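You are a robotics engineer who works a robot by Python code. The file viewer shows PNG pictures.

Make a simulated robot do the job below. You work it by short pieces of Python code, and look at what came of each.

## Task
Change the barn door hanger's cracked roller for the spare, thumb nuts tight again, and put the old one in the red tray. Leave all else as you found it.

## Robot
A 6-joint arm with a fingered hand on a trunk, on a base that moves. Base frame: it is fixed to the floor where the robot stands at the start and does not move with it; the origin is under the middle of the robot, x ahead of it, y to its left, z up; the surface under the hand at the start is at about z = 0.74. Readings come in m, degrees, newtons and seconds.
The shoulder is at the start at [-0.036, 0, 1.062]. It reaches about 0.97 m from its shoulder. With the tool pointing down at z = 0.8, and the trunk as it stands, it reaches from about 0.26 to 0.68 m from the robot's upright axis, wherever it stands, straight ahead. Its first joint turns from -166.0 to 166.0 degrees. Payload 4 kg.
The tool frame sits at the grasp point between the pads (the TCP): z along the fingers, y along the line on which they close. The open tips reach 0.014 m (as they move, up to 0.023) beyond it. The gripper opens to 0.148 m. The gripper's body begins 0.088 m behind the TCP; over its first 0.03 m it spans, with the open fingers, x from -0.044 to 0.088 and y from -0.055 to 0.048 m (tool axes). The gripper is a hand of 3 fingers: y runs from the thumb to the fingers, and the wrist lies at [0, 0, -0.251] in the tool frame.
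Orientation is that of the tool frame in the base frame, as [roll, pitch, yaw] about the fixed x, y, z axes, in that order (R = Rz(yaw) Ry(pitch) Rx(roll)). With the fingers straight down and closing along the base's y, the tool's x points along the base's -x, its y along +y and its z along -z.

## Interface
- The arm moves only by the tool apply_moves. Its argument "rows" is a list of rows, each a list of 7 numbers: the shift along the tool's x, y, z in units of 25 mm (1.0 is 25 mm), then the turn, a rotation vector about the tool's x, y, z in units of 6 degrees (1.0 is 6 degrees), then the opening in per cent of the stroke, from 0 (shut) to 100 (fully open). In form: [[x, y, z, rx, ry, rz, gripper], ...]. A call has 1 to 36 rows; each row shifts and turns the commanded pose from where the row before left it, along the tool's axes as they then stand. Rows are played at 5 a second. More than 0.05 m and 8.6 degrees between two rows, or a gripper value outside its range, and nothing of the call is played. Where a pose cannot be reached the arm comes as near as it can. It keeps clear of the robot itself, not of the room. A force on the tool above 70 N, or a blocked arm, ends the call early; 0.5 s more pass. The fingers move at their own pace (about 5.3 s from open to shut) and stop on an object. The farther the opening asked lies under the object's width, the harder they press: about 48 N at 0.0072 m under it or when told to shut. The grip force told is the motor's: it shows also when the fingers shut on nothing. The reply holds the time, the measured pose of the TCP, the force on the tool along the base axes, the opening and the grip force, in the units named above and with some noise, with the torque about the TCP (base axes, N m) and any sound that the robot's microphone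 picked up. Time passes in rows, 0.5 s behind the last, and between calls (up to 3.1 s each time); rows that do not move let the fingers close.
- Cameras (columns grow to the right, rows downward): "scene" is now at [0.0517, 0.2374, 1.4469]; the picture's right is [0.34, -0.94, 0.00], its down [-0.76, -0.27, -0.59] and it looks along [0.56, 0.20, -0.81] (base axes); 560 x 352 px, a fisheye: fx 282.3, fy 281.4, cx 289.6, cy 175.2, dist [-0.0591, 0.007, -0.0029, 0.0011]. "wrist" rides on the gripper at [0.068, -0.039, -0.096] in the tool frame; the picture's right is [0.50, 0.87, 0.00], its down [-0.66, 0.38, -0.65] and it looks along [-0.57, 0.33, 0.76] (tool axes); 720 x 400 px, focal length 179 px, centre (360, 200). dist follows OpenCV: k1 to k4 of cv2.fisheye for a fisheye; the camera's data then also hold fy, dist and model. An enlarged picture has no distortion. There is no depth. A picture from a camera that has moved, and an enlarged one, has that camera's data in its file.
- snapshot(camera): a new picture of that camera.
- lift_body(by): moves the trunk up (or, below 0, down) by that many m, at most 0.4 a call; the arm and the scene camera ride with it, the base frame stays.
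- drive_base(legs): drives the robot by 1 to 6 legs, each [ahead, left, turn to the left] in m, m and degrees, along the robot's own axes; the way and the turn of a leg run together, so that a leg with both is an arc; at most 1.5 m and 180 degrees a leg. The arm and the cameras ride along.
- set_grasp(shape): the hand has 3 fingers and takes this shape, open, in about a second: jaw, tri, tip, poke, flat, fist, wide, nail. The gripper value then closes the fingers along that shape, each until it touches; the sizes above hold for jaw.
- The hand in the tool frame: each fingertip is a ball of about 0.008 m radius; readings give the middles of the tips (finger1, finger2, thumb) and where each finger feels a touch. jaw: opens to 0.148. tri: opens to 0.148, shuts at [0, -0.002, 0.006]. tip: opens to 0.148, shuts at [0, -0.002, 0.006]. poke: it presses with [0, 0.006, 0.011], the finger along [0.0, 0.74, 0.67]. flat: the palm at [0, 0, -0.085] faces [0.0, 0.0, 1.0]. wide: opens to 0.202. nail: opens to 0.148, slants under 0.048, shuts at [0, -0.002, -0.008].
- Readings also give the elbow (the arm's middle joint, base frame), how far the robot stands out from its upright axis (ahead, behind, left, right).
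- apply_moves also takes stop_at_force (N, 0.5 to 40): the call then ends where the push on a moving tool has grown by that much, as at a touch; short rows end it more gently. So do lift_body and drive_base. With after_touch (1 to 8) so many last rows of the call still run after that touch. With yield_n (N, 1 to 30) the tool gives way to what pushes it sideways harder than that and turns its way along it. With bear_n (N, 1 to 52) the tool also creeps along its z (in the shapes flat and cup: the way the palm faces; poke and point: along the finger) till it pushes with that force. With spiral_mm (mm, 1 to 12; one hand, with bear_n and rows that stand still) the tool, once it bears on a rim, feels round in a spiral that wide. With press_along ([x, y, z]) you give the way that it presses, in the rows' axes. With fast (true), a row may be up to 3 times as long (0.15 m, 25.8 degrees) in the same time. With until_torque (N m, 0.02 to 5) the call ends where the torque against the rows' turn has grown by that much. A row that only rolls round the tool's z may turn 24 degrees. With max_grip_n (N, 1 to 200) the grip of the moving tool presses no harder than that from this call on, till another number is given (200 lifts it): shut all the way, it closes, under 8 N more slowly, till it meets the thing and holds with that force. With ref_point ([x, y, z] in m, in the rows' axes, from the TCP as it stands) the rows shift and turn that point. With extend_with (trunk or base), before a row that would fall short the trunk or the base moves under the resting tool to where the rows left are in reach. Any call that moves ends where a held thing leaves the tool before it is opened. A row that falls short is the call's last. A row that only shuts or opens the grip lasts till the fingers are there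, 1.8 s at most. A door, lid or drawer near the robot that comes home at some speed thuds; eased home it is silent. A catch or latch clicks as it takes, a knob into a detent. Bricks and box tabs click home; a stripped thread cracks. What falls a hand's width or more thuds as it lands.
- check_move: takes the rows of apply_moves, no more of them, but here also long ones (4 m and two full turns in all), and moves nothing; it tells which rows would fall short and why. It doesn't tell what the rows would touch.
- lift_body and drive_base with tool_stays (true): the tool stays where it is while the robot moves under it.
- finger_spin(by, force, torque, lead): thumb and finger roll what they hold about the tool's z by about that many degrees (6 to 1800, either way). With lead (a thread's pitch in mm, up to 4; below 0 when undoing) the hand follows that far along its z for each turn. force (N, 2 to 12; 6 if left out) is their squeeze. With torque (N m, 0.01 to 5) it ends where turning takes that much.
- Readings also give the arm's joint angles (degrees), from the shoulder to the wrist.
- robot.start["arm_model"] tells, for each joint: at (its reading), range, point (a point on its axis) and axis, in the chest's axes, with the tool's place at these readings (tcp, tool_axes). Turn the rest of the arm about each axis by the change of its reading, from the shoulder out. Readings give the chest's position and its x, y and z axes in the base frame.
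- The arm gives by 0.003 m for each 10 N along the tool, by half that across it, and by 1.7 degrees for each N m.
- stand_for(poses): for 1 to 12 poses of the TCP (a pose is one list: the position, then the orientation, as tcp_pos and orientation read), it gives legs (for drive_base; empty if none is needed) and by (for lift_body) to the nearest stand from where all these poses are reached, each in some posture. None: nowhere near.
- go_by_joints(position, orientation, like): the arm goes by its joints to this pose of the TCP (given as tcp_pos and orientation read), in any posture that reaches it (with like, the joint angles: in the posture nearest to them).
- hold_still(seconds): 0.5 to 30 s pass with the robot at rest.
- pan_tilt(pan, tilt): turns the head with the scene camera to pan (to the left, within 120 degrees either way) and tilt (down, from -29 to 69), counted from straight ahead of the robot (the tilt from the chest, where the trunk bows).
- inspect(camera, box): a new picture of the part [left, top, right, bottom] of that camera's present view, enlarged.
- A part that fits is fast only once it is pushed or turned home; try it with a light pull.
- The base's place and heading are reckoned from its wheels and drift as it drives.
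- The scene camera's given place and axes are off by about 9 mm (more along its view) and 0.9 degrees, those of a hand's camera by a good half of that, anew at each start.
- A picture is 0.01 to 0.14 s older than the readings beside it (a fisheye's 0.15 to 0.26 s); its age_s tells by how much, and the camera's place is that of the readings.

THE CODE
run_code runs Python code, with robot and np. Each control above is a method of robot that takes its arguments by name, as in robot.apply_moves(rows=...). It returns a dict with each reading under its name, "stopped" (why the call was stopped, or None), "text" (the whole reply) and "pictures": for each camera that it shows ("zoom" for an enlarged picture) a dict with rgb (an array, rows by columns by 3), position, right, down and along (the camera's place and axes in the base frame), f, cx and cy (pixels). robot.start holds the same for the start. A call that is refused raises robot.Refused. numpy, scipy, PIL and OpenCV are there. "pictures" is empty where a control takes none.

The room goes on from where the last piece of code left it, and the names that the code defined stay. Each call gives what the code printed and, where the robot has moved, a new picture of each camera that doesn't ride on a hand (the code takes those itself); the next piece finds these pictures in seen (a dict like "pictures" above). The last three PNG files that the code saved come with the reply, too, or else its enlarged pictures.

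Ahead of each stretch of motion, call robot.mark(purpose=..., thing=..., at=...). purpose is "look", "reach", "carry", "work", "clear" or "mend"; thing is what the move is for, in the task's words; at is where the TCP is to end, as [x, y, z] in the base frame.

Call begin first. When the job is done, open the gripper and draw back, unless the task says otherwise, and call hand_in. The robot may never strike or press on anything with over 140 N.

Request:
begin()

```text
The code runs in /workdir/runs/start0.
time: 0.0
tcp_pos: [0.2667, 0.2197, 0.9901]
orientation: [180.0, -0.1, -180.0]
wrist_force: [0.2, -0.1, -0.6]
wrist_torque: [-0.04, -0.01, 0.02]
grip_width: 0.1479
grasp_force: 0.0
shape: jaw
fingertips: [[0.0716, 0.0421, 0.0059], [-0.0713, 0.0405, 0.0068], [0.0001, -0.0821, 0.0063]]
joint angles: [-39.4, -1.2, 0.0, 122.3, -8.1, 51.4, -45.9]
elbow: [0.055, 0.0188, 1.4284]
trunk travel left (down, up): [-0.214, 0.103]
robot x, y, heading: [-0.0001, -0.0008, 0.0]
stands out: [0.349, 0.306, 0.362, 0.26]
chest position: [-0.0661, -0.0003, 1.0668]
chest axes: [[0.9848, 0.0, -0.1736], [0.0, 1.0, 0.0], [0.1736, 0.0, 0.9848]]
head pan, tilt: [19.8, 53.7]
at 0 s; pictures: scene
```

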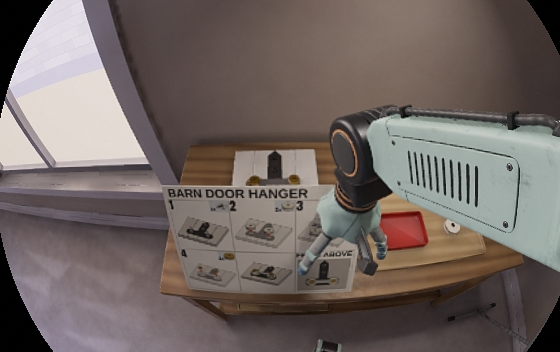

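```python
from PIL import Image
import json
def save(p,name,scale=1):
    im=Image.fromarray(np.asarray(p['rgb']).astype(np.uint8))
    if scale!=1: im=im.resize((int(im.width*scale),int(im.height*scale)),Image.LANCZOS)
    im.save(name)
print(robot.start.keys())
print(robot.start['arm_model'])
r=robot.inspect(camera='scene',box=[160,180,360,300]); save(r['pictures']['zoom'],'a.png'); print(r['text']); print({k:v for k,v in r['pictures']['zoom'].items() if k!='rgb'}, r['pictures']['zoom']['rgb'].shape)
r=robot.inspect(camera='scene',box=[225,135,325,200]); save(r['pictures']['zoom'],'b.png')
r=robot.snapshot(camera='wrist'); save(r['pictures']['wrist'],'c.png',1.5)
```

```text
dict_keys(['stopped', 'text', 'time', 'tcp_pos', 'orientation', 'wrist_force', 'wrist_torque', 'grip_width', 'grasp_force', 'shape', 'fingertips', 'joint angles', 'elbow', 'trunk travel left (down, up)', 'robot x, y, heading', 'stands out', 'chest position', 'chest axes', 'head pan, tilt', 'pictures', 'arm_model'])
{'at': [-39.42, -1.16, 0.0, 122.29, -8.11, 51.4, -45.93], 'range': [[-164.0, 164.0], [-84.0, 118.0], [0.0, 0.0], [2.0, 147.0], [-164.0, 164.0], [-115.0, 115.0], [-172.0, 172.0]], 'point': [[0.03, 0.0, -0.1675], [0.03, 0.0, 0.0], [0.0282, -0.0014, 0.1123], [0.0535, 0.0193, 0.3751], [0.1418, 0.0919, 0.3505], [0.2972, 0.2196, 0.229], [0.3094, 0.2196, 0.1601]], 'axis': [[0.0, 0.0, -1.0], [-0.635, 0.7725, 0.0], [0.0, 0.0, 0.0], [-0.635, 0.7725, 0.0], [0.6614, 0.5436, -0.5169], [-0.6849, 0.7185, -0.1207], [0.1736, 0.0, -0.9848]], 'slides': [False, False, False, False, False, False, False], 'tcp': [0.3408, 0.2197, -0.0179], 'tool_axes': [[-0.9848, 0.0001, -0.1736], [0.0001, 1.0, 0.0], [0.1736, 0.0, -0.9848]]}
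2.39 times; it has an f, cx and cy of its own
{'position': array([0.0517, 0.2374, 1.4469]), 'right': array([ 0.3385, -0.941 ,  0.    ]), 'down': array([-0.7582, -0.2728, -0.5922]), 'along': array([ 0.5572,  0.2005, -0.8058]), 'f': 674.7, 'cx': 372.0, 'cy': 94.4, 'age_s': 0.246} (560, 560, 3)
at 0 s; pictures: a.png, b.png, c.png
```

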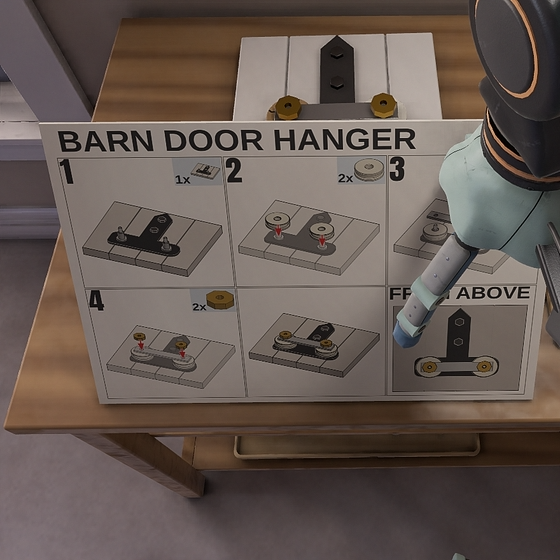

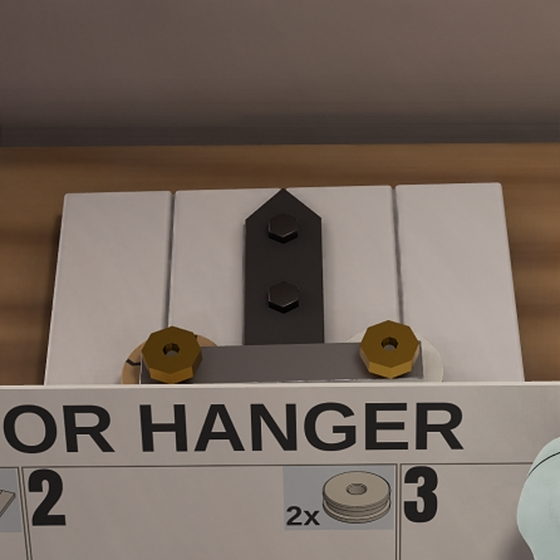

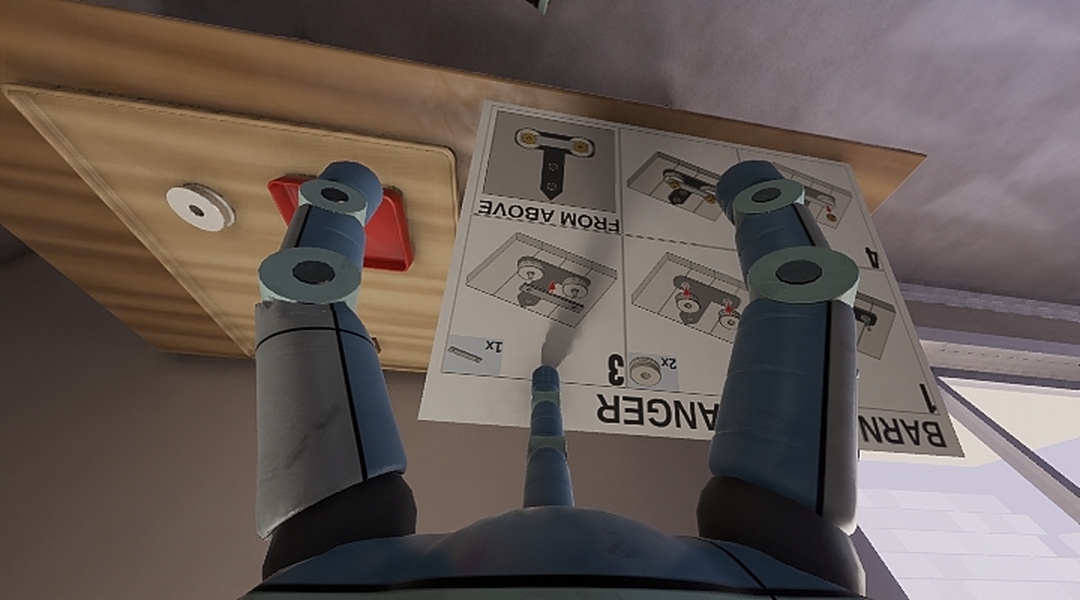

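```python
def zoom(cam,box,name,scale=1):
    r=robot.inspect(camera=cam,box=box); p=r['pictures']['zoom']; save(p,name,scale); return p
z1=zoom('wrist',[285,130,425,270],'a.png',1.5)
z2=zoom('wrist',[310,60,420,170],'b.png',1.5)
z3=zoom('scene',[360,180,500,290],'c.png',1.5)
w0=robot.snapshot(camera='wrist')['pictures']['wrist']
print({k:v for k,v in w0.items() if k!='rgb'})
s0=robot.start['pictures']['scene']
print({k:v for k,v in s0.items() if k!='rgb'})
```

```text
{'position': array([0.1996, 0.1804, 1.0869]), 'right': array([-5.006e-01,  8.657e-01,  6.000e-04]), 'down': array([0.6563, 0.3791, 0.6523]), 'along': array([ 0.5644,  0.327 , -0.7579]), 'f': 179.1, 'cx': 360.0, 'cy': 200.0, 'age_s': 0.082}
{'position': array([0.0517, 0.2374, 1.4469]), 'right': array([ 0.3385, -0.941 ,  0.    ]), 'down': array([-0.7582, -0.2728, -0.5922]), 'along': array([ 0.5572,  0.2005, -0.8058]), 'f': 282.3, 'cx': 289.6, 'cy': 175.2, 'fy': 281.4, 'dist': array([-0.0591,  0.007 , -0.0029,  0.0011]), 'model': 'fisheye', 'age_s': 0.246}
at 0 s; pictures: a.png, b.png, c.png
```

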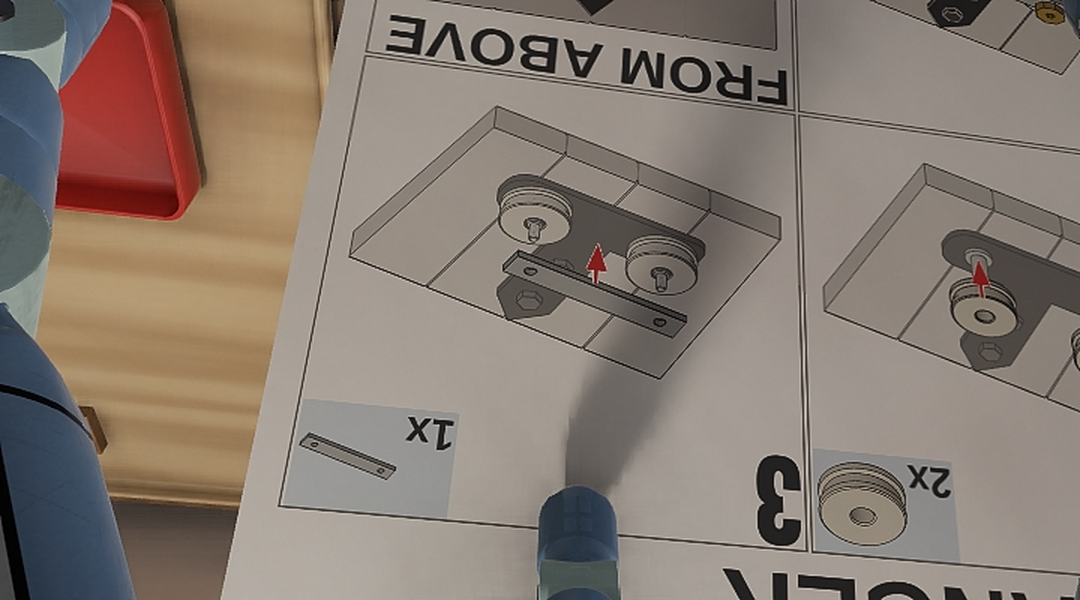

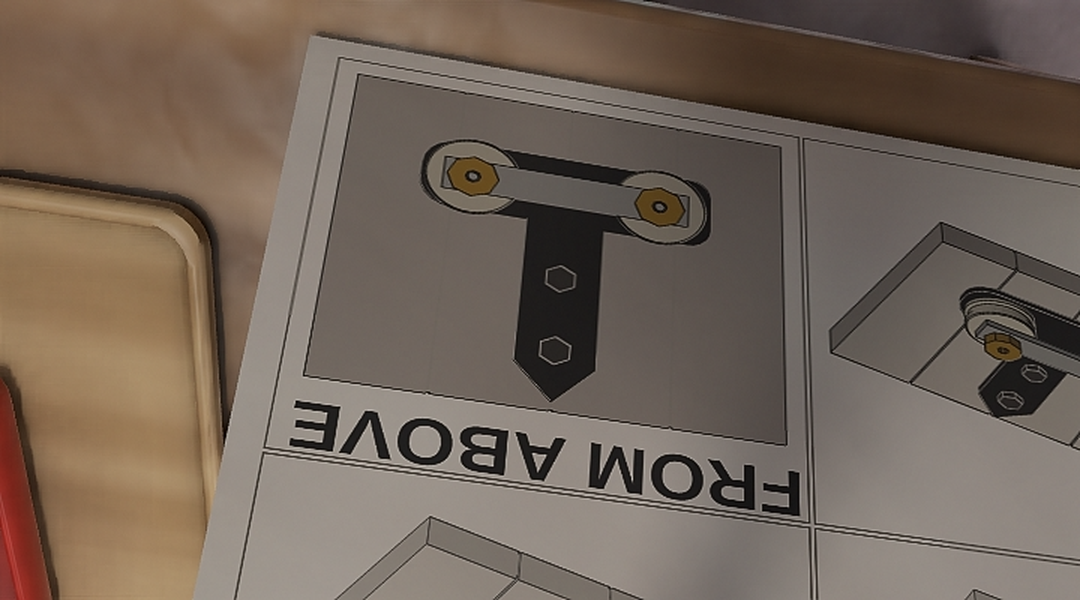

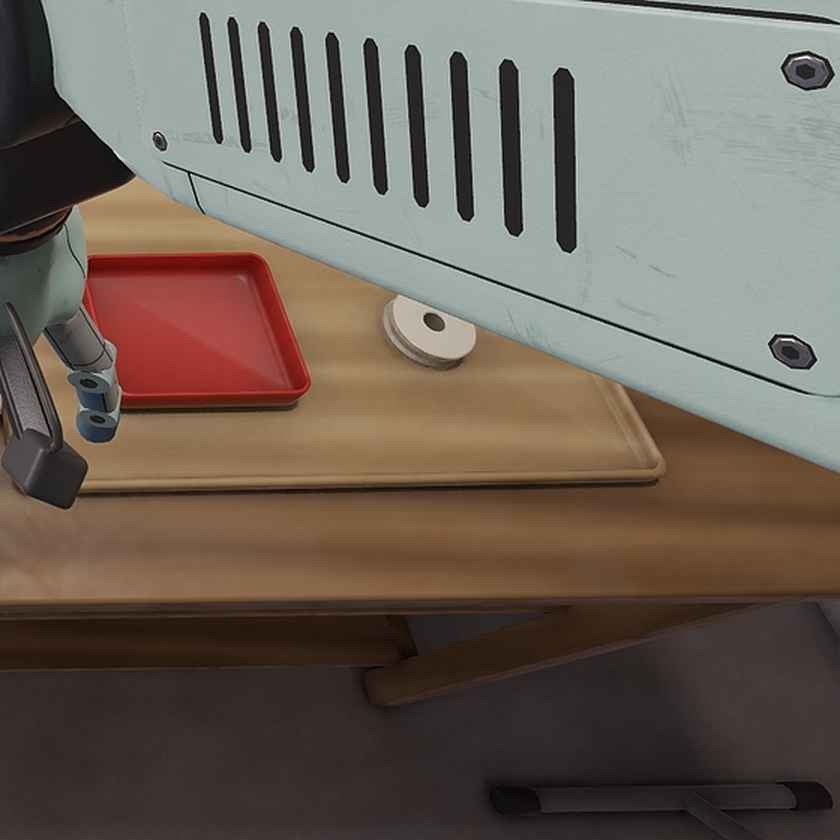

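```python
zoom('scene',[170,198,235,250],'a.png',1.5)
zoom('scene',[230,198,298,250],'b.png',1.5)
zoom('scene',[180,245,298,295],'c.png',2)
```

```text
at 0 s; pictures: a.png, b.png, c.png
```

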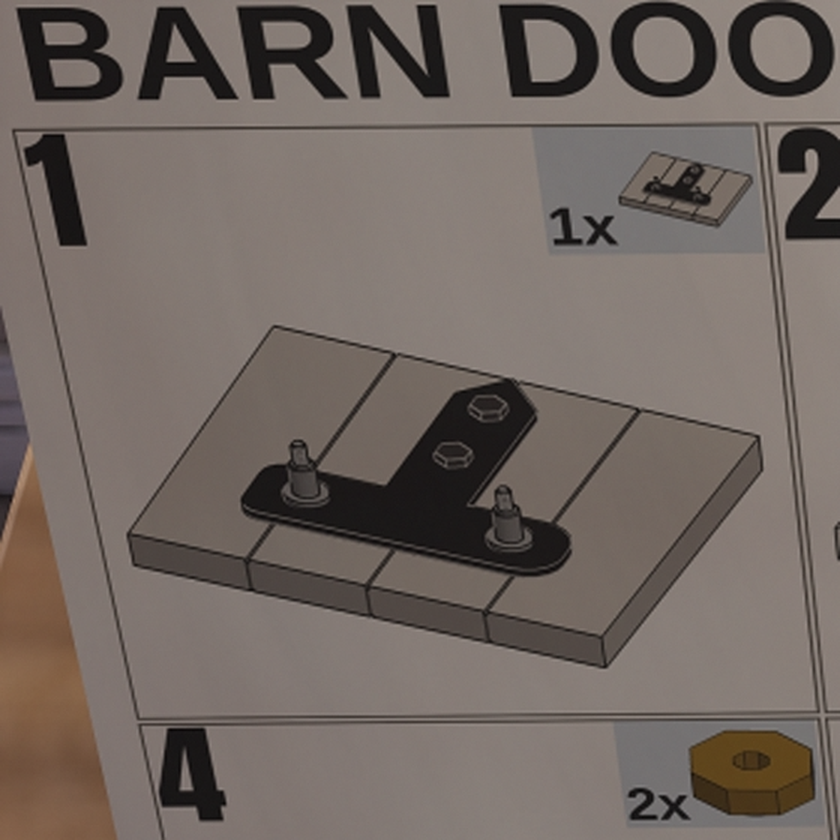

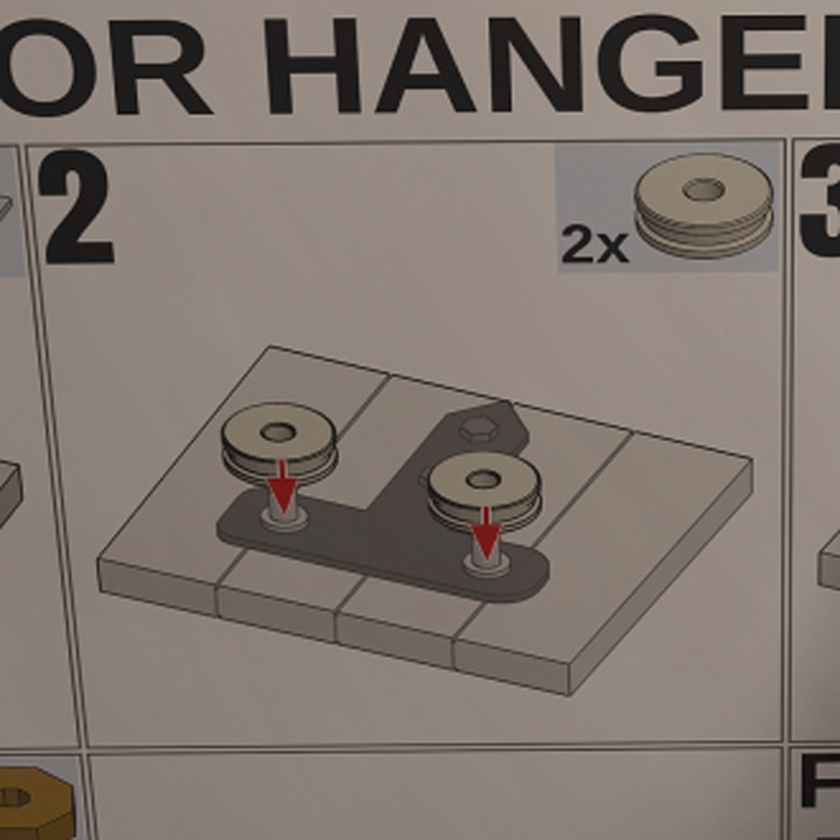

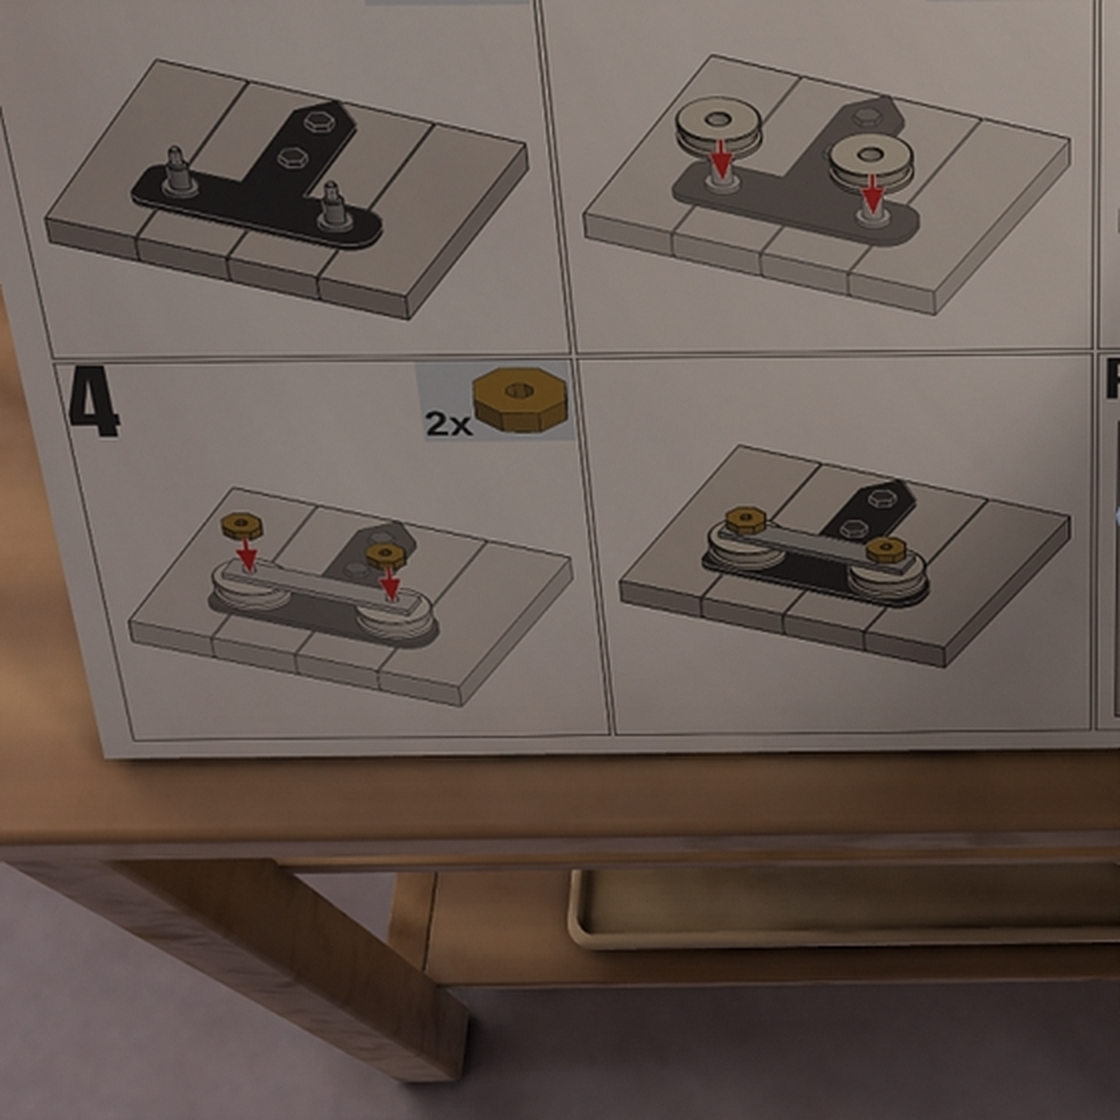

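```python
import cv2
from scipy.spatial.transform import Rotation as Rot
np.set_printoptions(precision=4,suppress=True)
def ray(p,u,v):
    if p.get('model')=='fisheye':
        K=np.array([[p['f'],0,p['cx']],[0,p['fy'],p['cy']],[0,0,1.]])
        x,y=cv2.fisheye.undistortPoints(np.array([[[u,v]]],float),K,np.array(p['dist'],float))[0,0]
    else:
        x=(u-p['cx'])/p['f']; y=(v-p['cy'])/p['f']
    d=np.array(p['right'])*x+np.array(p['down'])*y+np.array(p['along'])
    return np.array(p['position'],float),d/np.linalg.norm(d)
def onz(p,u,v,z):
    o,d=ray(p,u,v); return o+d*(z-o[2])/d[2]
def proj(p,X):
    q=np.array(X,float)-np.array(p['position']); c=np.array([q@p['right'],q@p['down'],q@p['along']])
    if p.get('model')=='fisheye':
        K=np.array([[p['f'],0,p['cx']],[0,p['fy'],p['cy']],[0,0,1.]])
        return cv2.fisheye.distortPoints(np.array([[c[:2]/c[2]]]),K,np.array(p['dist'],float))[0,0]
    return np.array([p['cx']+p['f']*c[0]/c[2],p['cy']+p['f']*c[1]/c[2]])
def tri(obs):
    A=np.zeros((3,3));b=np.zeros(3);R=[]
    for p,u,v in obs:
        o,d=ray(p,u,v);M=np.eye(3)-np.outer(d,d);A+=M;b+=M@o;R.append((o,M))
    X=np.linalg.solve(A,b)
    return X,[round(float(np.linalg.norm(M@(X-o))),4) for o,M in R]
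print('card TL',tri([(s0,161,185),(w0,963/1.5,456/1.5)]))
print('card BL',tri([(s0,190,290),(w0,850/1.5,163/1.5)]))
print('card BR',tri([(s0,351,292),(w0,483/1.5,100/1.5)]))
print('table corner',tri([(s0,159,292),(w0,927/1.5,154/1.5)]))
print('spare',tri([(z3,434/1.5,322/1.5),(w0,197/1.5,210/1.5)]))
print('tray corner',tri([(z3,664/1.5,474/1.5),(w0,3/1.5,86/1.5)]))
zb=zoom('scene',[245,150,305,200],'a.png',2)
for u,v in [(254,181),(295,179)]:
    for z in (0.78,0.8,0.82): print(onz(s0,u,v,z))
```

```text
card TL (array([0.2371, 0.5839, 1.0089]), [0.0046, 0.0046])
card BL (array([0.0957, 0.5242, 0.7574]), [0.0017, 0.0017])
card BR (array([0.2567, 0.1352, 0.6948]), [0.0014, 0.0014])
table corner (array([0.0453, 0.6067, 0.7446]), [0.0057, 0.0057])
spare (array([ 0.5248, -0.1279,  0.7576]), [0.0068, 0.0068])
tray corner (array([ 0.4731, -0.2826,  0.7397]), [0.0086, 0.0086])
[0.4581 0.4936 0.78  ]
[0.4459 0.4859 0.8   ]
[0.4337 0.4782 0.82  ]
[0.5052 0.3839 0.78  ]
[0.4916 0.3795 0.8   ]
[0.478  0.3751 0.82  ]
at 0 s; pictures: a.png
```

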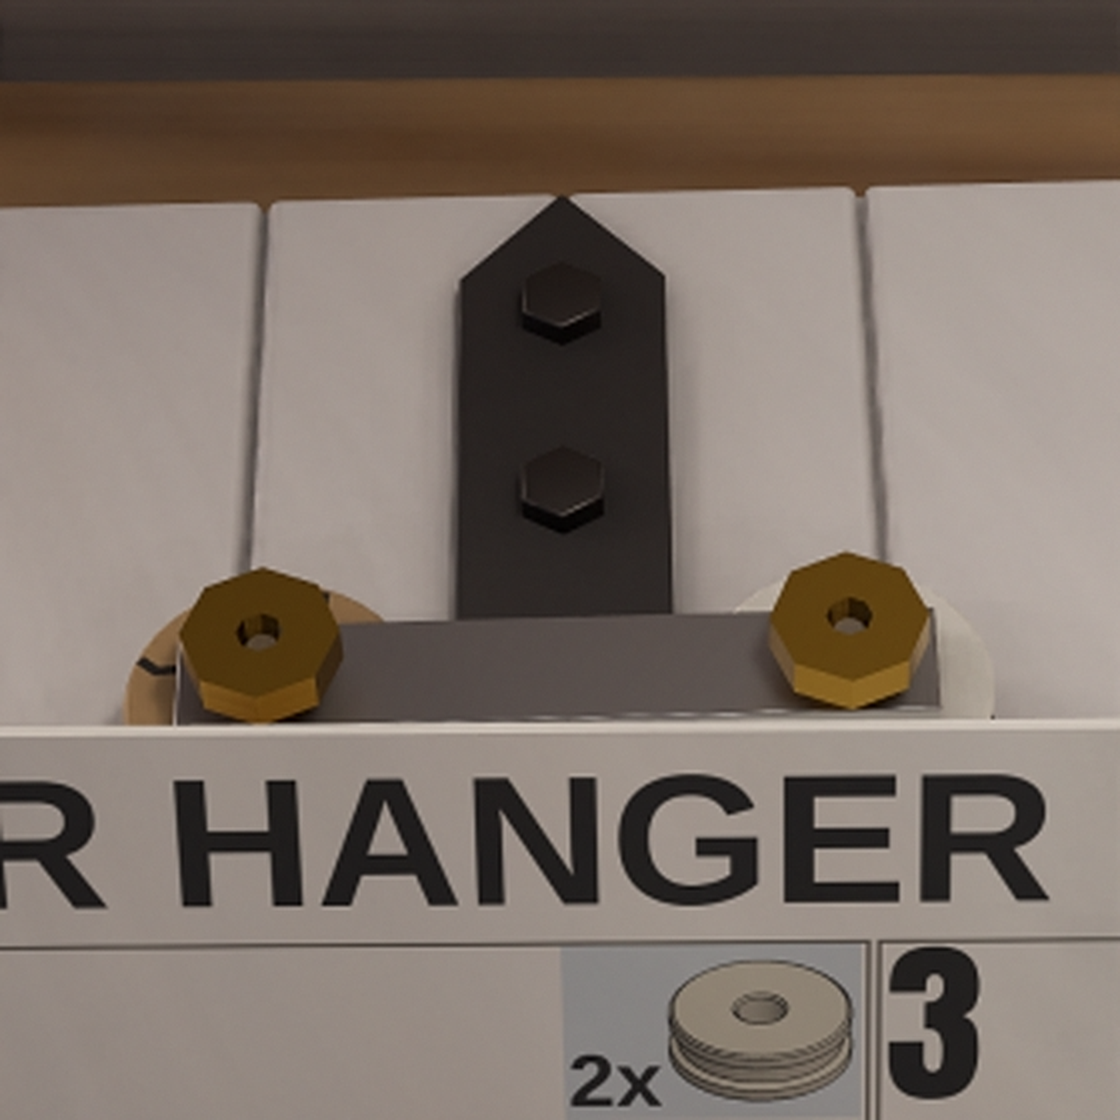

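```python
for n,(u,v),(a,b) in [('BL',(190,290),(850,163)),('BR',(351,292),(483,100)),('corner',(159,292),(927,154))]:
    print(n,onz(s0,u,v,0.74),onz(w0,a/1.5,b/1.5,0.74))
for z in (0.9,0.93,0.95,0.97,0.99,1.01):
    a=onz(w0,963/1.5,456/1.5,z);b=onz(w0,418/1.5,418/1.5,z)
    print(z,a,b,np.linalg.norm(a-b),onz(s0,161,185,z))
za=zoom('scene',[140,130,400,320],'a.png',2)
zw=zoom('wrist',[560,240,700,340],'b.png',1.5)
zw2=zoom('wrist',[180,200,340,320],'c.png',1.5)
```

```text
BL [0.0983 0.5325 0.74  ] [0.0889 0.5409 0.74  ]
BR [0.2441 0.14   0.74  ] [0.2504 0.1417 0.74  ]
corner [0.0499 0.6129 0.74  ] [0.0394 0.6074 0.74  ]
0.9 [0.2773 1.1245 0.9   ] [0.6276 0.2202 0.9   ] 0.9697301155214028 [0.2894 0.6719 0.9   ]
0.93 [0.2649 0.9729 0.93  ] [0.5589 0.2138 0.93  ] 0.8140752013125097 [0.2764 0.648  0.93  ]
0.95 [0.2565 0.8719 0.95  ] [0.5131 0.2095 0.95  ] 0.7103052585065815 [0.2677 0.6321 0.95  ]
0.97 [0.2482 0.7709 0.97  ] [0.4673 0.2053 0.97  ] 0.6065353157006528 [0.259  0.6163 0.97  ]
0.99 [0.2399 0.6699 0.99  ] [0.4215 0.201  0.99  ] 0.5027653728947241 [0.2503 0.6004 0.99  ]
1.01 [0.2316 0.5688 1.01  ] [0.3757 0.1968 1.01  ] 0.39899543008879546 [0.2416 0.5845 1.01  ]
at 0 s; pictures: a.png, b.png, c.png
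```

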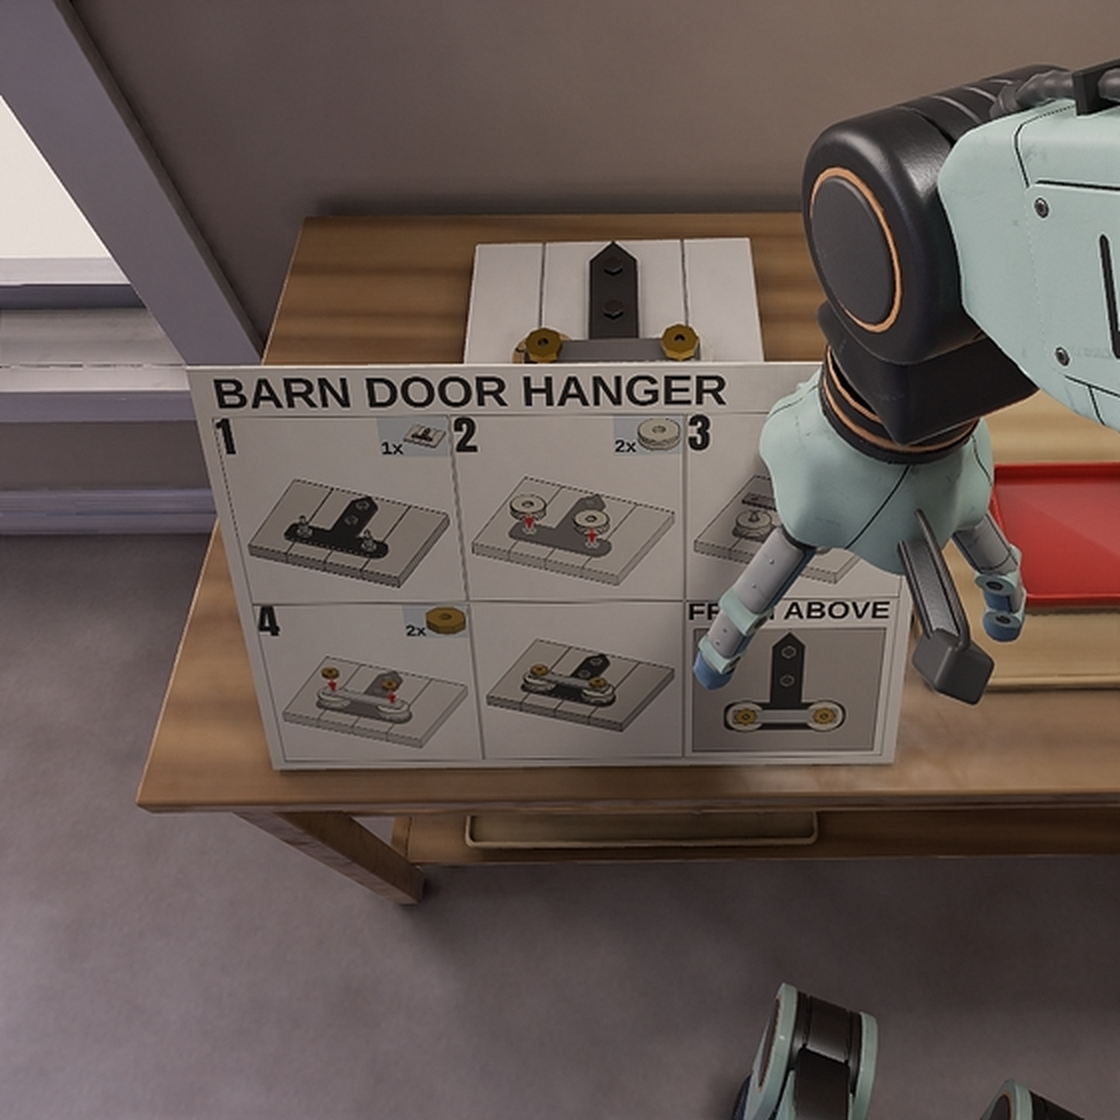

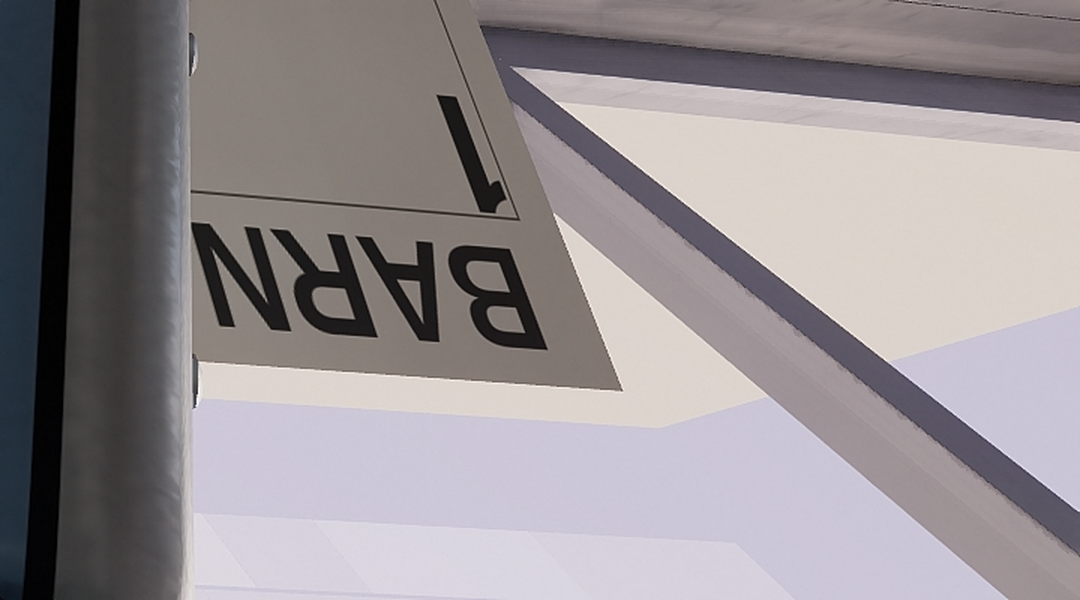

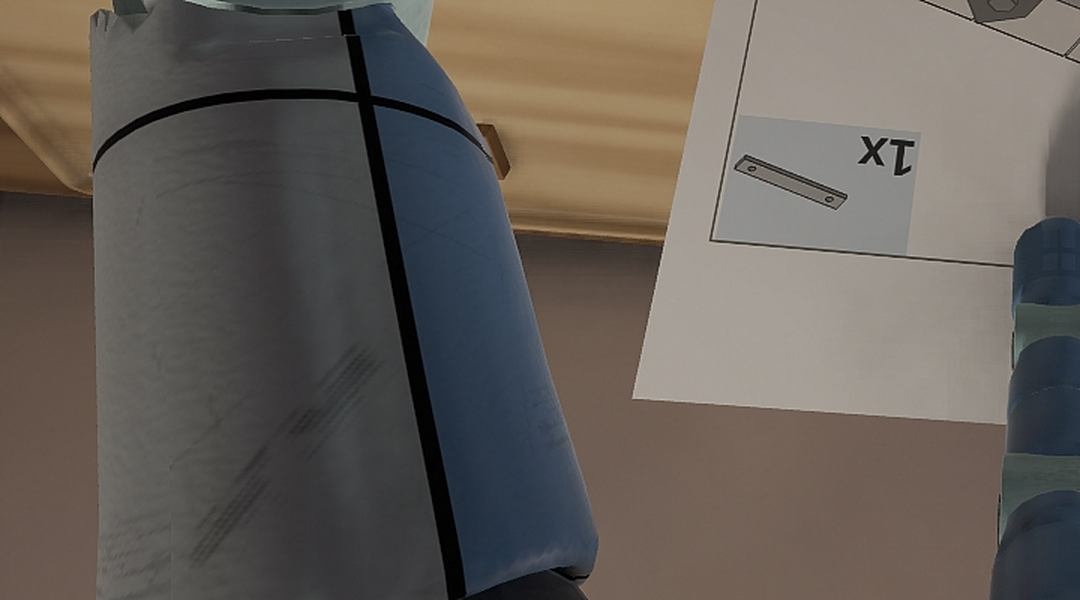

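```python
from scipy.optimize import least_squares
AM=robot.start['arm_model']
def fk(q,chest_p,chest_ax):
    Rm=np.eye(3);t=np.zeros(3);pts=[]
    for i in range(7):
        ax=np.array(AM['axis'][i]);p=np.array(AM['point'][i])
        pts.append(Rm@p+t)
        if np.linalg.norm(ax)<.1: continue
        Ri=Rot.from_rotvec(ax/np.linalg.norm(ax)*np.radians(q[i]-AM['at'][i])).as_matrix()
        t=Rm@(p-Ri@p)+t;Rm=Rm@Ri
    C=np.array(chest_ax).T
    tcp=C@(Rm@np.array(AM['tcp'])+t)+chest_p
    Rt=C@Rm@np.array(AM['tool_axes']).T
    return tcp,Rt,[C@p+chest_p for p in pts]
st=robot.start
print(fk(st['joint angles'],np.array(st['chest position']),st['chest axes']))
def Rdown(ydeg):
    y=np.array([np.cos(np.radians(ydeg)),np.sin(np.radians(ydeg)),0]);z=np.array([0,0,-1.]);return np.column_stack([np.cross(y,z),y,z])
def rpy(R): return Rot.from_matrix(R).as_euler('xyz',degrees=True)
def ik(P,R,cp,ca,q0=None):
    q0=np.array(st['joint angles'] if q0 is None else q0,float)
    def f(q):
        t,Rt,_=fk(q,cp,ca); return np.r_[(t-P)*10,Rot.from_matrix(Rt@R.T).as_rotvec(),q[2]]
    s=least_squares(f,q0); return s.x,np.linalg.norm(s.fun)
for P in ([0.446,0.486,0.80],[0.446,0.486,0.77],[0.446,0.486,0.9],[0.49,0.38,0.8],[0.525,-0.13,0.76]):
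    q,e=ik(np.array(P),Rdown(21),np.array(st['chest position']),st['chest axes'])
    print(P,q.round(0),round(e,4),[p.round(3) for p in fk(q,np.array(st['chest position']),st['chest axes'])[2][3:6]])
o=list(rpy(Rdown(21)))
print(robot.stand_for(poses=[[0.446,0.486,0.77]+o,[0.446,0.486,0.9]+o,[0.525,-0.13,0.75]+o])['text'])
print(robot.stand_for(poses=[[0.51,0.52,0.76]+o,[0.446,0.486,0.9]+o,[0.525,-0.13,0.75]+o,[0.7,0.1,0.76]+o])['text'])
print(onz(zw2,497/1.5,150/1.5,0.76), onz(za,305/2,217/2,0.74),onz(za,476/2,244/2,0.76),onz(za,750/2,238/2,0.76), onz(za,420/2,900/2,0),onz(za,800/2,990/2,0.15))
```

```text
(array([0.2665, 0.2193, 0.9902]), array([[-1.    ,  0.0011,  0.0003],
       [ 0.0011,  1.    ,  0.0004],
       [-0.0003,  0.0003, -1.    ]]), [array([-0.0656, -0.0003,  0.8966]), array([-0.0366, -0.0003,  1.0616]), array([-0.0189, -0.0017,  1.1725]), array([0.0515, 0.0188, 1.427 ]), array([0.1342, 0.0914, 1.3875]), array([0.2663, 0.2191, 1.2409]), array([0.2664, 0.2191, 1.1709])])
[0.446, 0.486, 0.8] [-46.  60.   0.  50.  -8.  63.  28.] 0.0 [array([0.227, 0.245, 1.172]), array([0.307, 0.328, 1.156]), array([0.446, 0.486, 1.051])]
[0.446, 0.486, 0.77] [-45.  63.  -0.  49.  -8.  61.  28.] 0.0 [array([0.23 , 0.248, 1.154]), array([0.31 , 0.331, 1.134]), array([0.446, 0.486, 1.021])]
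[0.446, 0.486, 0.9] [-47.  53.  -0.  47.  -8.  73.  27.] 0.0 [array([0.215, 0.234, 1.215]), array([0.296, 0.318, 1.219]), array([0.446, 0.486, 1.151])]
[0.49, 0.38, 0.8] [-36.  52.  -0.  65.  -7.  56.  19.] 0.0 [array([0.251, 0.187, 1.215]), array([0.341, 0.256, 1.183]), array([0.49 , 0.38 , 1.051])]
[0.525, -0.13, 0.76] [ 13.  44.   0.  86.   3.  40. -36.] 0.0 [array([ 0.282, -0.065,  1.251]), array([ 0.379, -0.09 ,  1.191]), array([ 0.525, -0.13 ,  1.011])]
legs: [[0.0, 0.075, 0.0]]
by: 0.1
legs: None
by: None
[0.6921 0.1127 0.76  ] [0.5465 0.7923 0.74  ] [0.5571 0.6064 0.76  ] [0.6516 0.3661 0.76  ] [0.0788 0.5815 0.    ] [0.1417 0.1089 0.15  ]
at 0 s; pictures: scene
```

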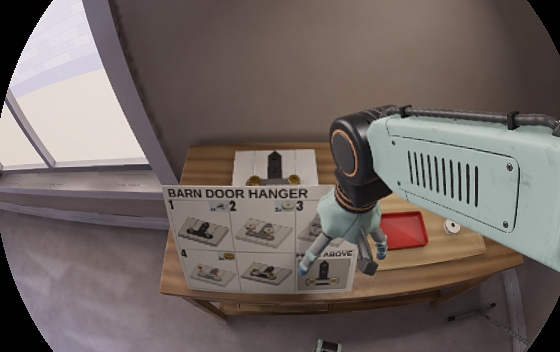

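```python
def Rof(r): return Rot.from_euler('xyz',r['orientation'],degrees=True).as_matrix()
def row_between(P0,R0,P1,R1,g):
    d=R0.T@(np.array(P1)-P0)/0.025
    w=np.degrees(Rot.from_matrix(R0.T@R1).as_rotvec())/6
    return [float(x) for x in (*d,*w,g)]
P0=np.array(st['tcp_pos']);R0=Rof(st)
for P in ([0.446,0.486,0.80],[0.446,0.486,0.77],[0.47,0.5,0.77],[0.49,0.38,0.8],[0.56,0.35,0.77],[0.51,0.53,0.77],[0.525,-0.13,0.75],[0.66,0.15,0.76]):
    Pu=np.array([P[0],P[1],1.05]);R1=Rdown(21)
    rows=[row_between(P0,R0,Pu,R1,100),row_between(Pu,R1,P,R1,100)]
    print(P,robot.check_move(rows=rows)['text'])
zoom('scene',[270,270,420,352],'a.png',1.5)
```

```text
[0.446, 0.486, 0.8] every row is in reach
fingertips at the last pose, as now bent (base frame): [[0.459, 0.567, 0.794], [0.51, 0.434, 0.794], [0.37, 0.457, 0.794]]
[0.446, 0.486, 0.77] every row is in reach
fingertips at the last pose, as now bent (base frame): [[0.459, 0.567, 0.764], [0.51, 0.434, 0.764], [0.37, 0.457, 0.764]]
[0.47, 0.5, 0.77] would fall short: row 1, 2 (row 1: the arm is stretched; short by 0.028 m and 5.0 degrees; another posture of the arm reaches the last pose; with extend_with the robot looks for a place from which the rows are in reach)
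fingertips at the last pose, as now bent (base frame): [[0.483, 0.581, 0.764], [0.534, 0.448, 0.764], [0.394, 0.471, 0.764]]
[0.49, 0.38, 0.8] every row is in reach
fingertips at the last pose, as now bent (base frame): [[0.503, 0.461, 0.794], [0.554, 0.328, 0.794], [0.414, 0.351, 0.794]]
[0.56, 0.35, 0.77] would fall short: row 1 (row 1: the arm is stretched; short by 0.008 m and 2.0 degrees; another posture of the arm reaches the last pose; with extend_with the robot looks for a place from which the rows are in reach)
fingertips at the last pose, as now bent (base frame): [[0.573, 0.431, 0.764], [0.624, 0.298, 0.765], [0.484, 0.321, 0.764]]
[0.51, 0.53, 0.77] would fall short: row 1, 2 (row 1: the arm is stretched; short by 0.075 m and 13.0 degrees; no clear posture reaches the last pose from here; it does with the base 0.071 m ahead and 0.071 to the left; it does with the tool turned by [27.0, -12.0, 0.0] degrees about the base axes; with extend_with the robot looks for a place from which the rows are in reach)
fingertips at the last pose, as now bent (base frame): [[0.523, 0.611, 0.764], [0.574, 0.478, 0.764], [0.434, 0.501, 0.764]]
[0.525, -0.13, 0.75] every row is in reach
fingertips at the last pose, as now bent (base frame): [[0.538, -0.049, 0.744], [0.589, -0.182, 0.745], [0.449, -0.159, 0.744]]
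[0.66, 0.15, 0.76] would fall short: row 1, 2 (row 1: the arm is stretched; short by 0.031 m and 5.0 degrees; another posture of the arm reaches the last pose; with extend_with the robot looks for a place from which the rows are in reach)
fingertips at the last pose, as now bent (base frame): [[0.673, 0.231, 0.755], [0.724, 0.098, 0.755], [0.584, 0.121, 0.755]]
at 0 s; pictures: scene, a.png
```

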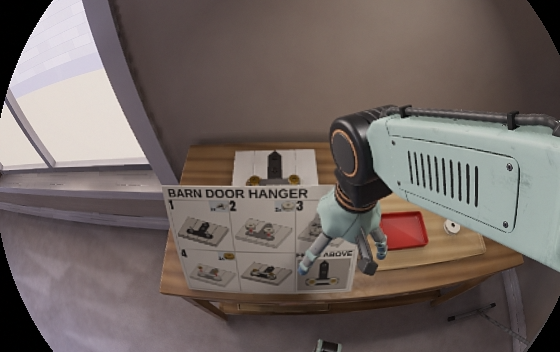

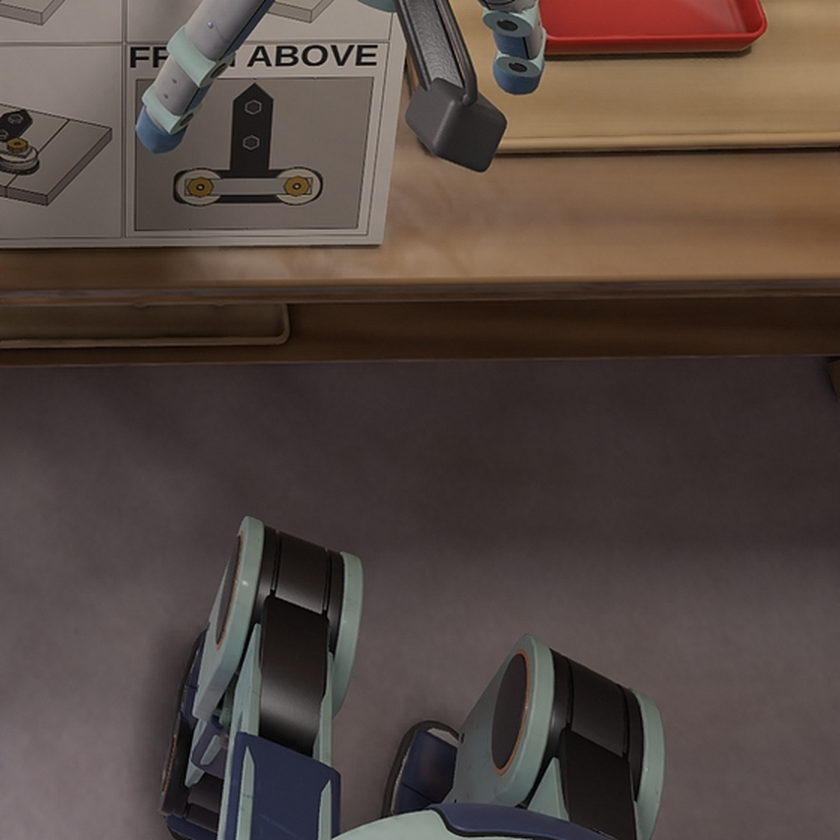

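```python
robot.mark(purpose='reach',thing='thumb nuts of the barn door hanger',at=[0.267,0.22,1.09])
r=robot.lift_body(by=0.1); print(r['text'])
s1=robot.snapshot(camera='scene')['pictures']['scene']
print({k:v for k,v in s1.items() if k!='rgb'})
zb1=zoom('scene',[245,170,305,225],'a.png',2)
zoom('scene',[140,130,440,352],'b.png',2)
```

```text
time: 1.8
tcp_pos: [0.2652, 0.2204, 1.0881]
orientation: [-179.8, -0.1, 180.0]
wrist_force: [-0.5, 0.2, -0.3]
wrist_torque: [0.02, 0.04, 0.0]
grip_width: 0.1479
grasp_force: 0.0
shape: jaw
fingertips: [[0.0716, 0.0421, 0.0059], [-0.0713, 0.0405, 0.0068], [0.0001, -0.0821, 0.0063]]
joint angles: [-40.3, 1.0, 0.0, 126.8, -3.6, 49.3, -47.5]
elbow: [0.0546, 0.029, 1.5381]
trunk travel left (down, up): [-0.314, 0.003]
robot x, y, heading: [-0.0, -0.0008, 0.0]
stands out: [0.347, 0.26, 0.362, 0.26]
chest position: [-0.0394, 0.0006, 1.1684]
chest axes: [[0.9974, 0.0, -0.0723], [0.0, 1.0, -0.0001], [0.0723, 0.0001, 0.9974]]
head pan, tilt: [19.8, 53.7]
{'position': array([0.0432, 0.2376, 1.5513]), 'right': array([ 0.3385, -0.941 ,  0.0005]), 'down': array([-0.7577, -0.2729, -0.5929]), 'along': array([ 0.558 ,  0.2004, -0.8053]), 'f': 282.3, 'cx': 289.6, 'cy': 175.2, 'fy': 281.4, 'dist': array([-0.0591,  0.007 , -0.0029,  0.0011]), 'model': 'fisheye', 'age_s': 0.24}
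at 2 s; pictures: scene, a.png, b.png
```

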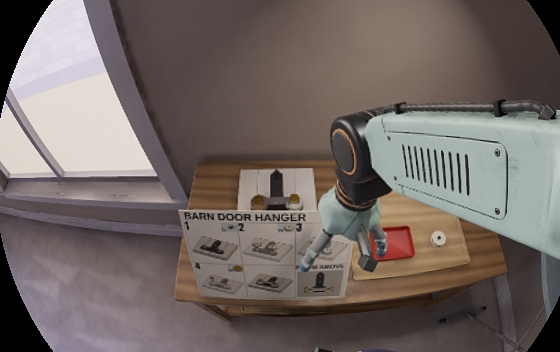

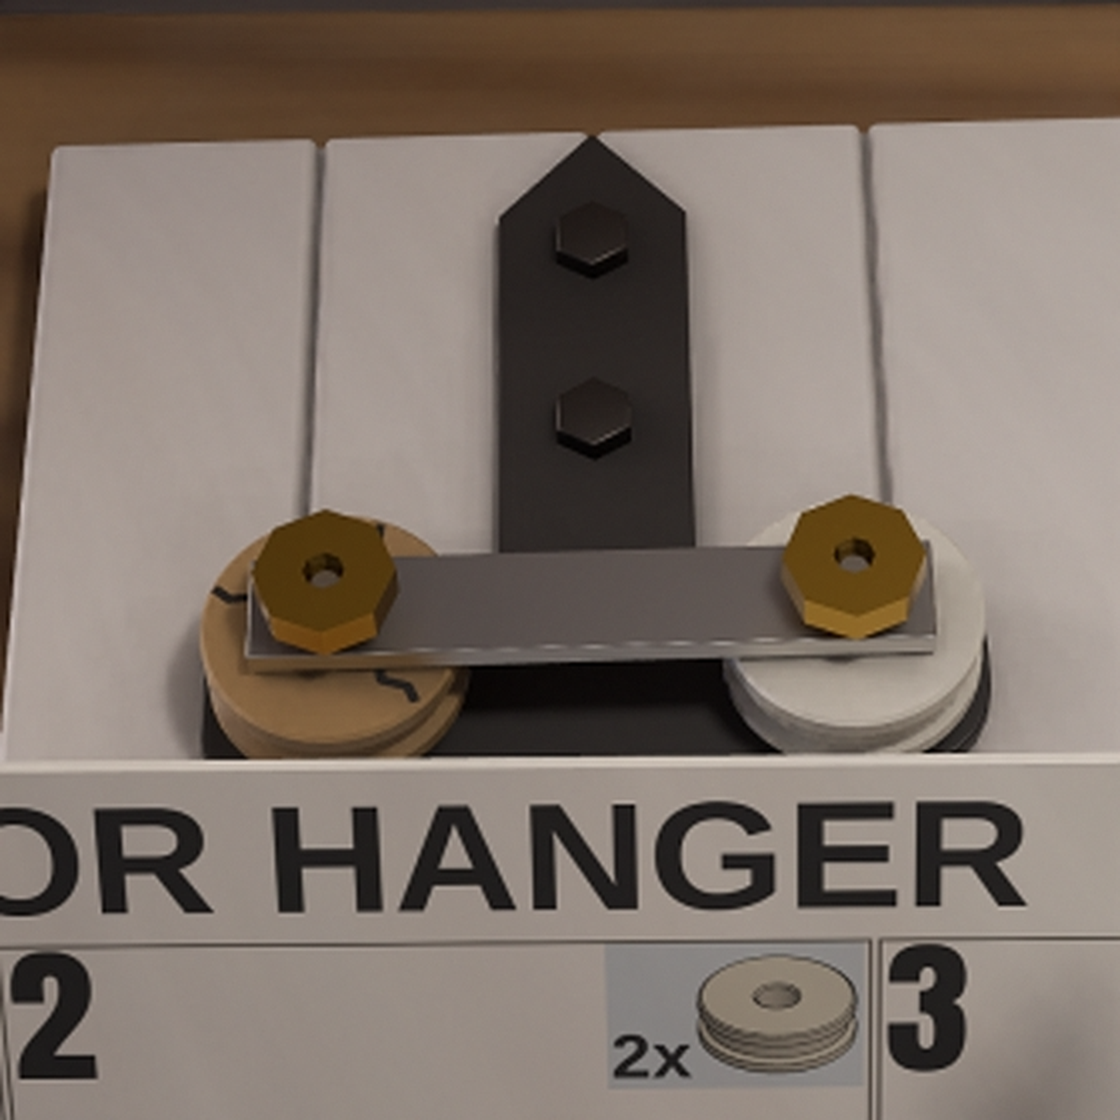

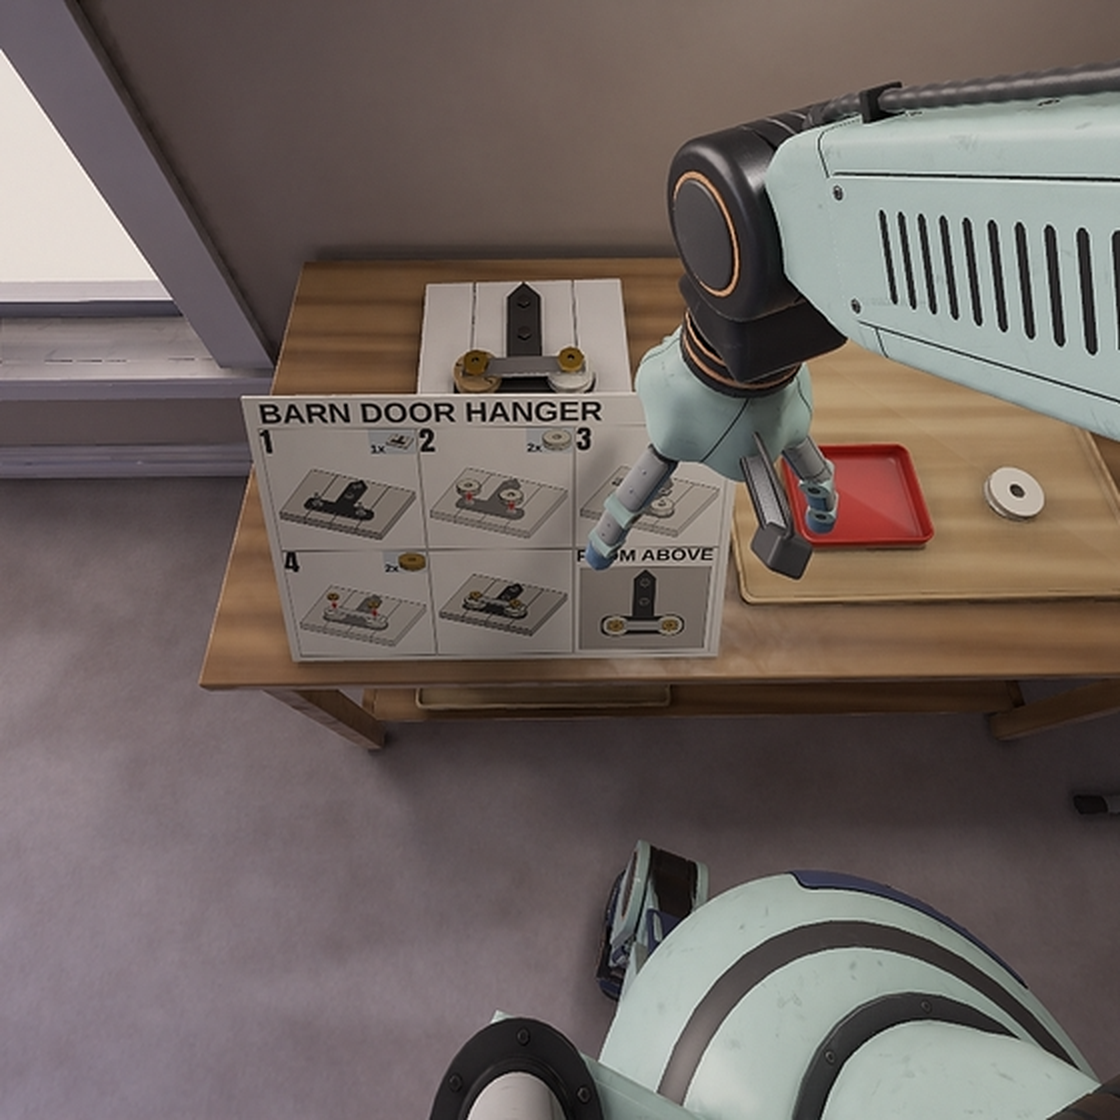

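```python
print(tri([(zb,258/2,630/2),(zb1,324/2,568/2)]),tri([(zb,848/2,614/2),(zb1,854/2,554/2)]))
print(tri([(zb,563/2,195/2),(zb1,593/2,134/2)]))
w1=robot.snapshot(camera='wrist')['pictures']['wrist']; save(w1,'a.png',1.5)
u,v=proj(w1,[0.69,0.11,0.76]);print(u,v)
zw3=zoom('wrist',[u-60,v-40,u+60,v+40],'b.png',1.5)
zs1=zoom('scene',[415,215,460,260],'c.png',1.5)
cur=r
```

```text
(array([0.4196, 0.4677, 0.8496]), [0.0007, 0.0007]) (array([0.454 , 0.3699, 0.8557]), [0.0004, 0.0004])
(array([0.5763, 0.4745, 0.7945]), [0.0006, 0.0006])
264.88703050502284 206.24127195940713
at 2 s; pictures: a.png, b.png, c.png
```

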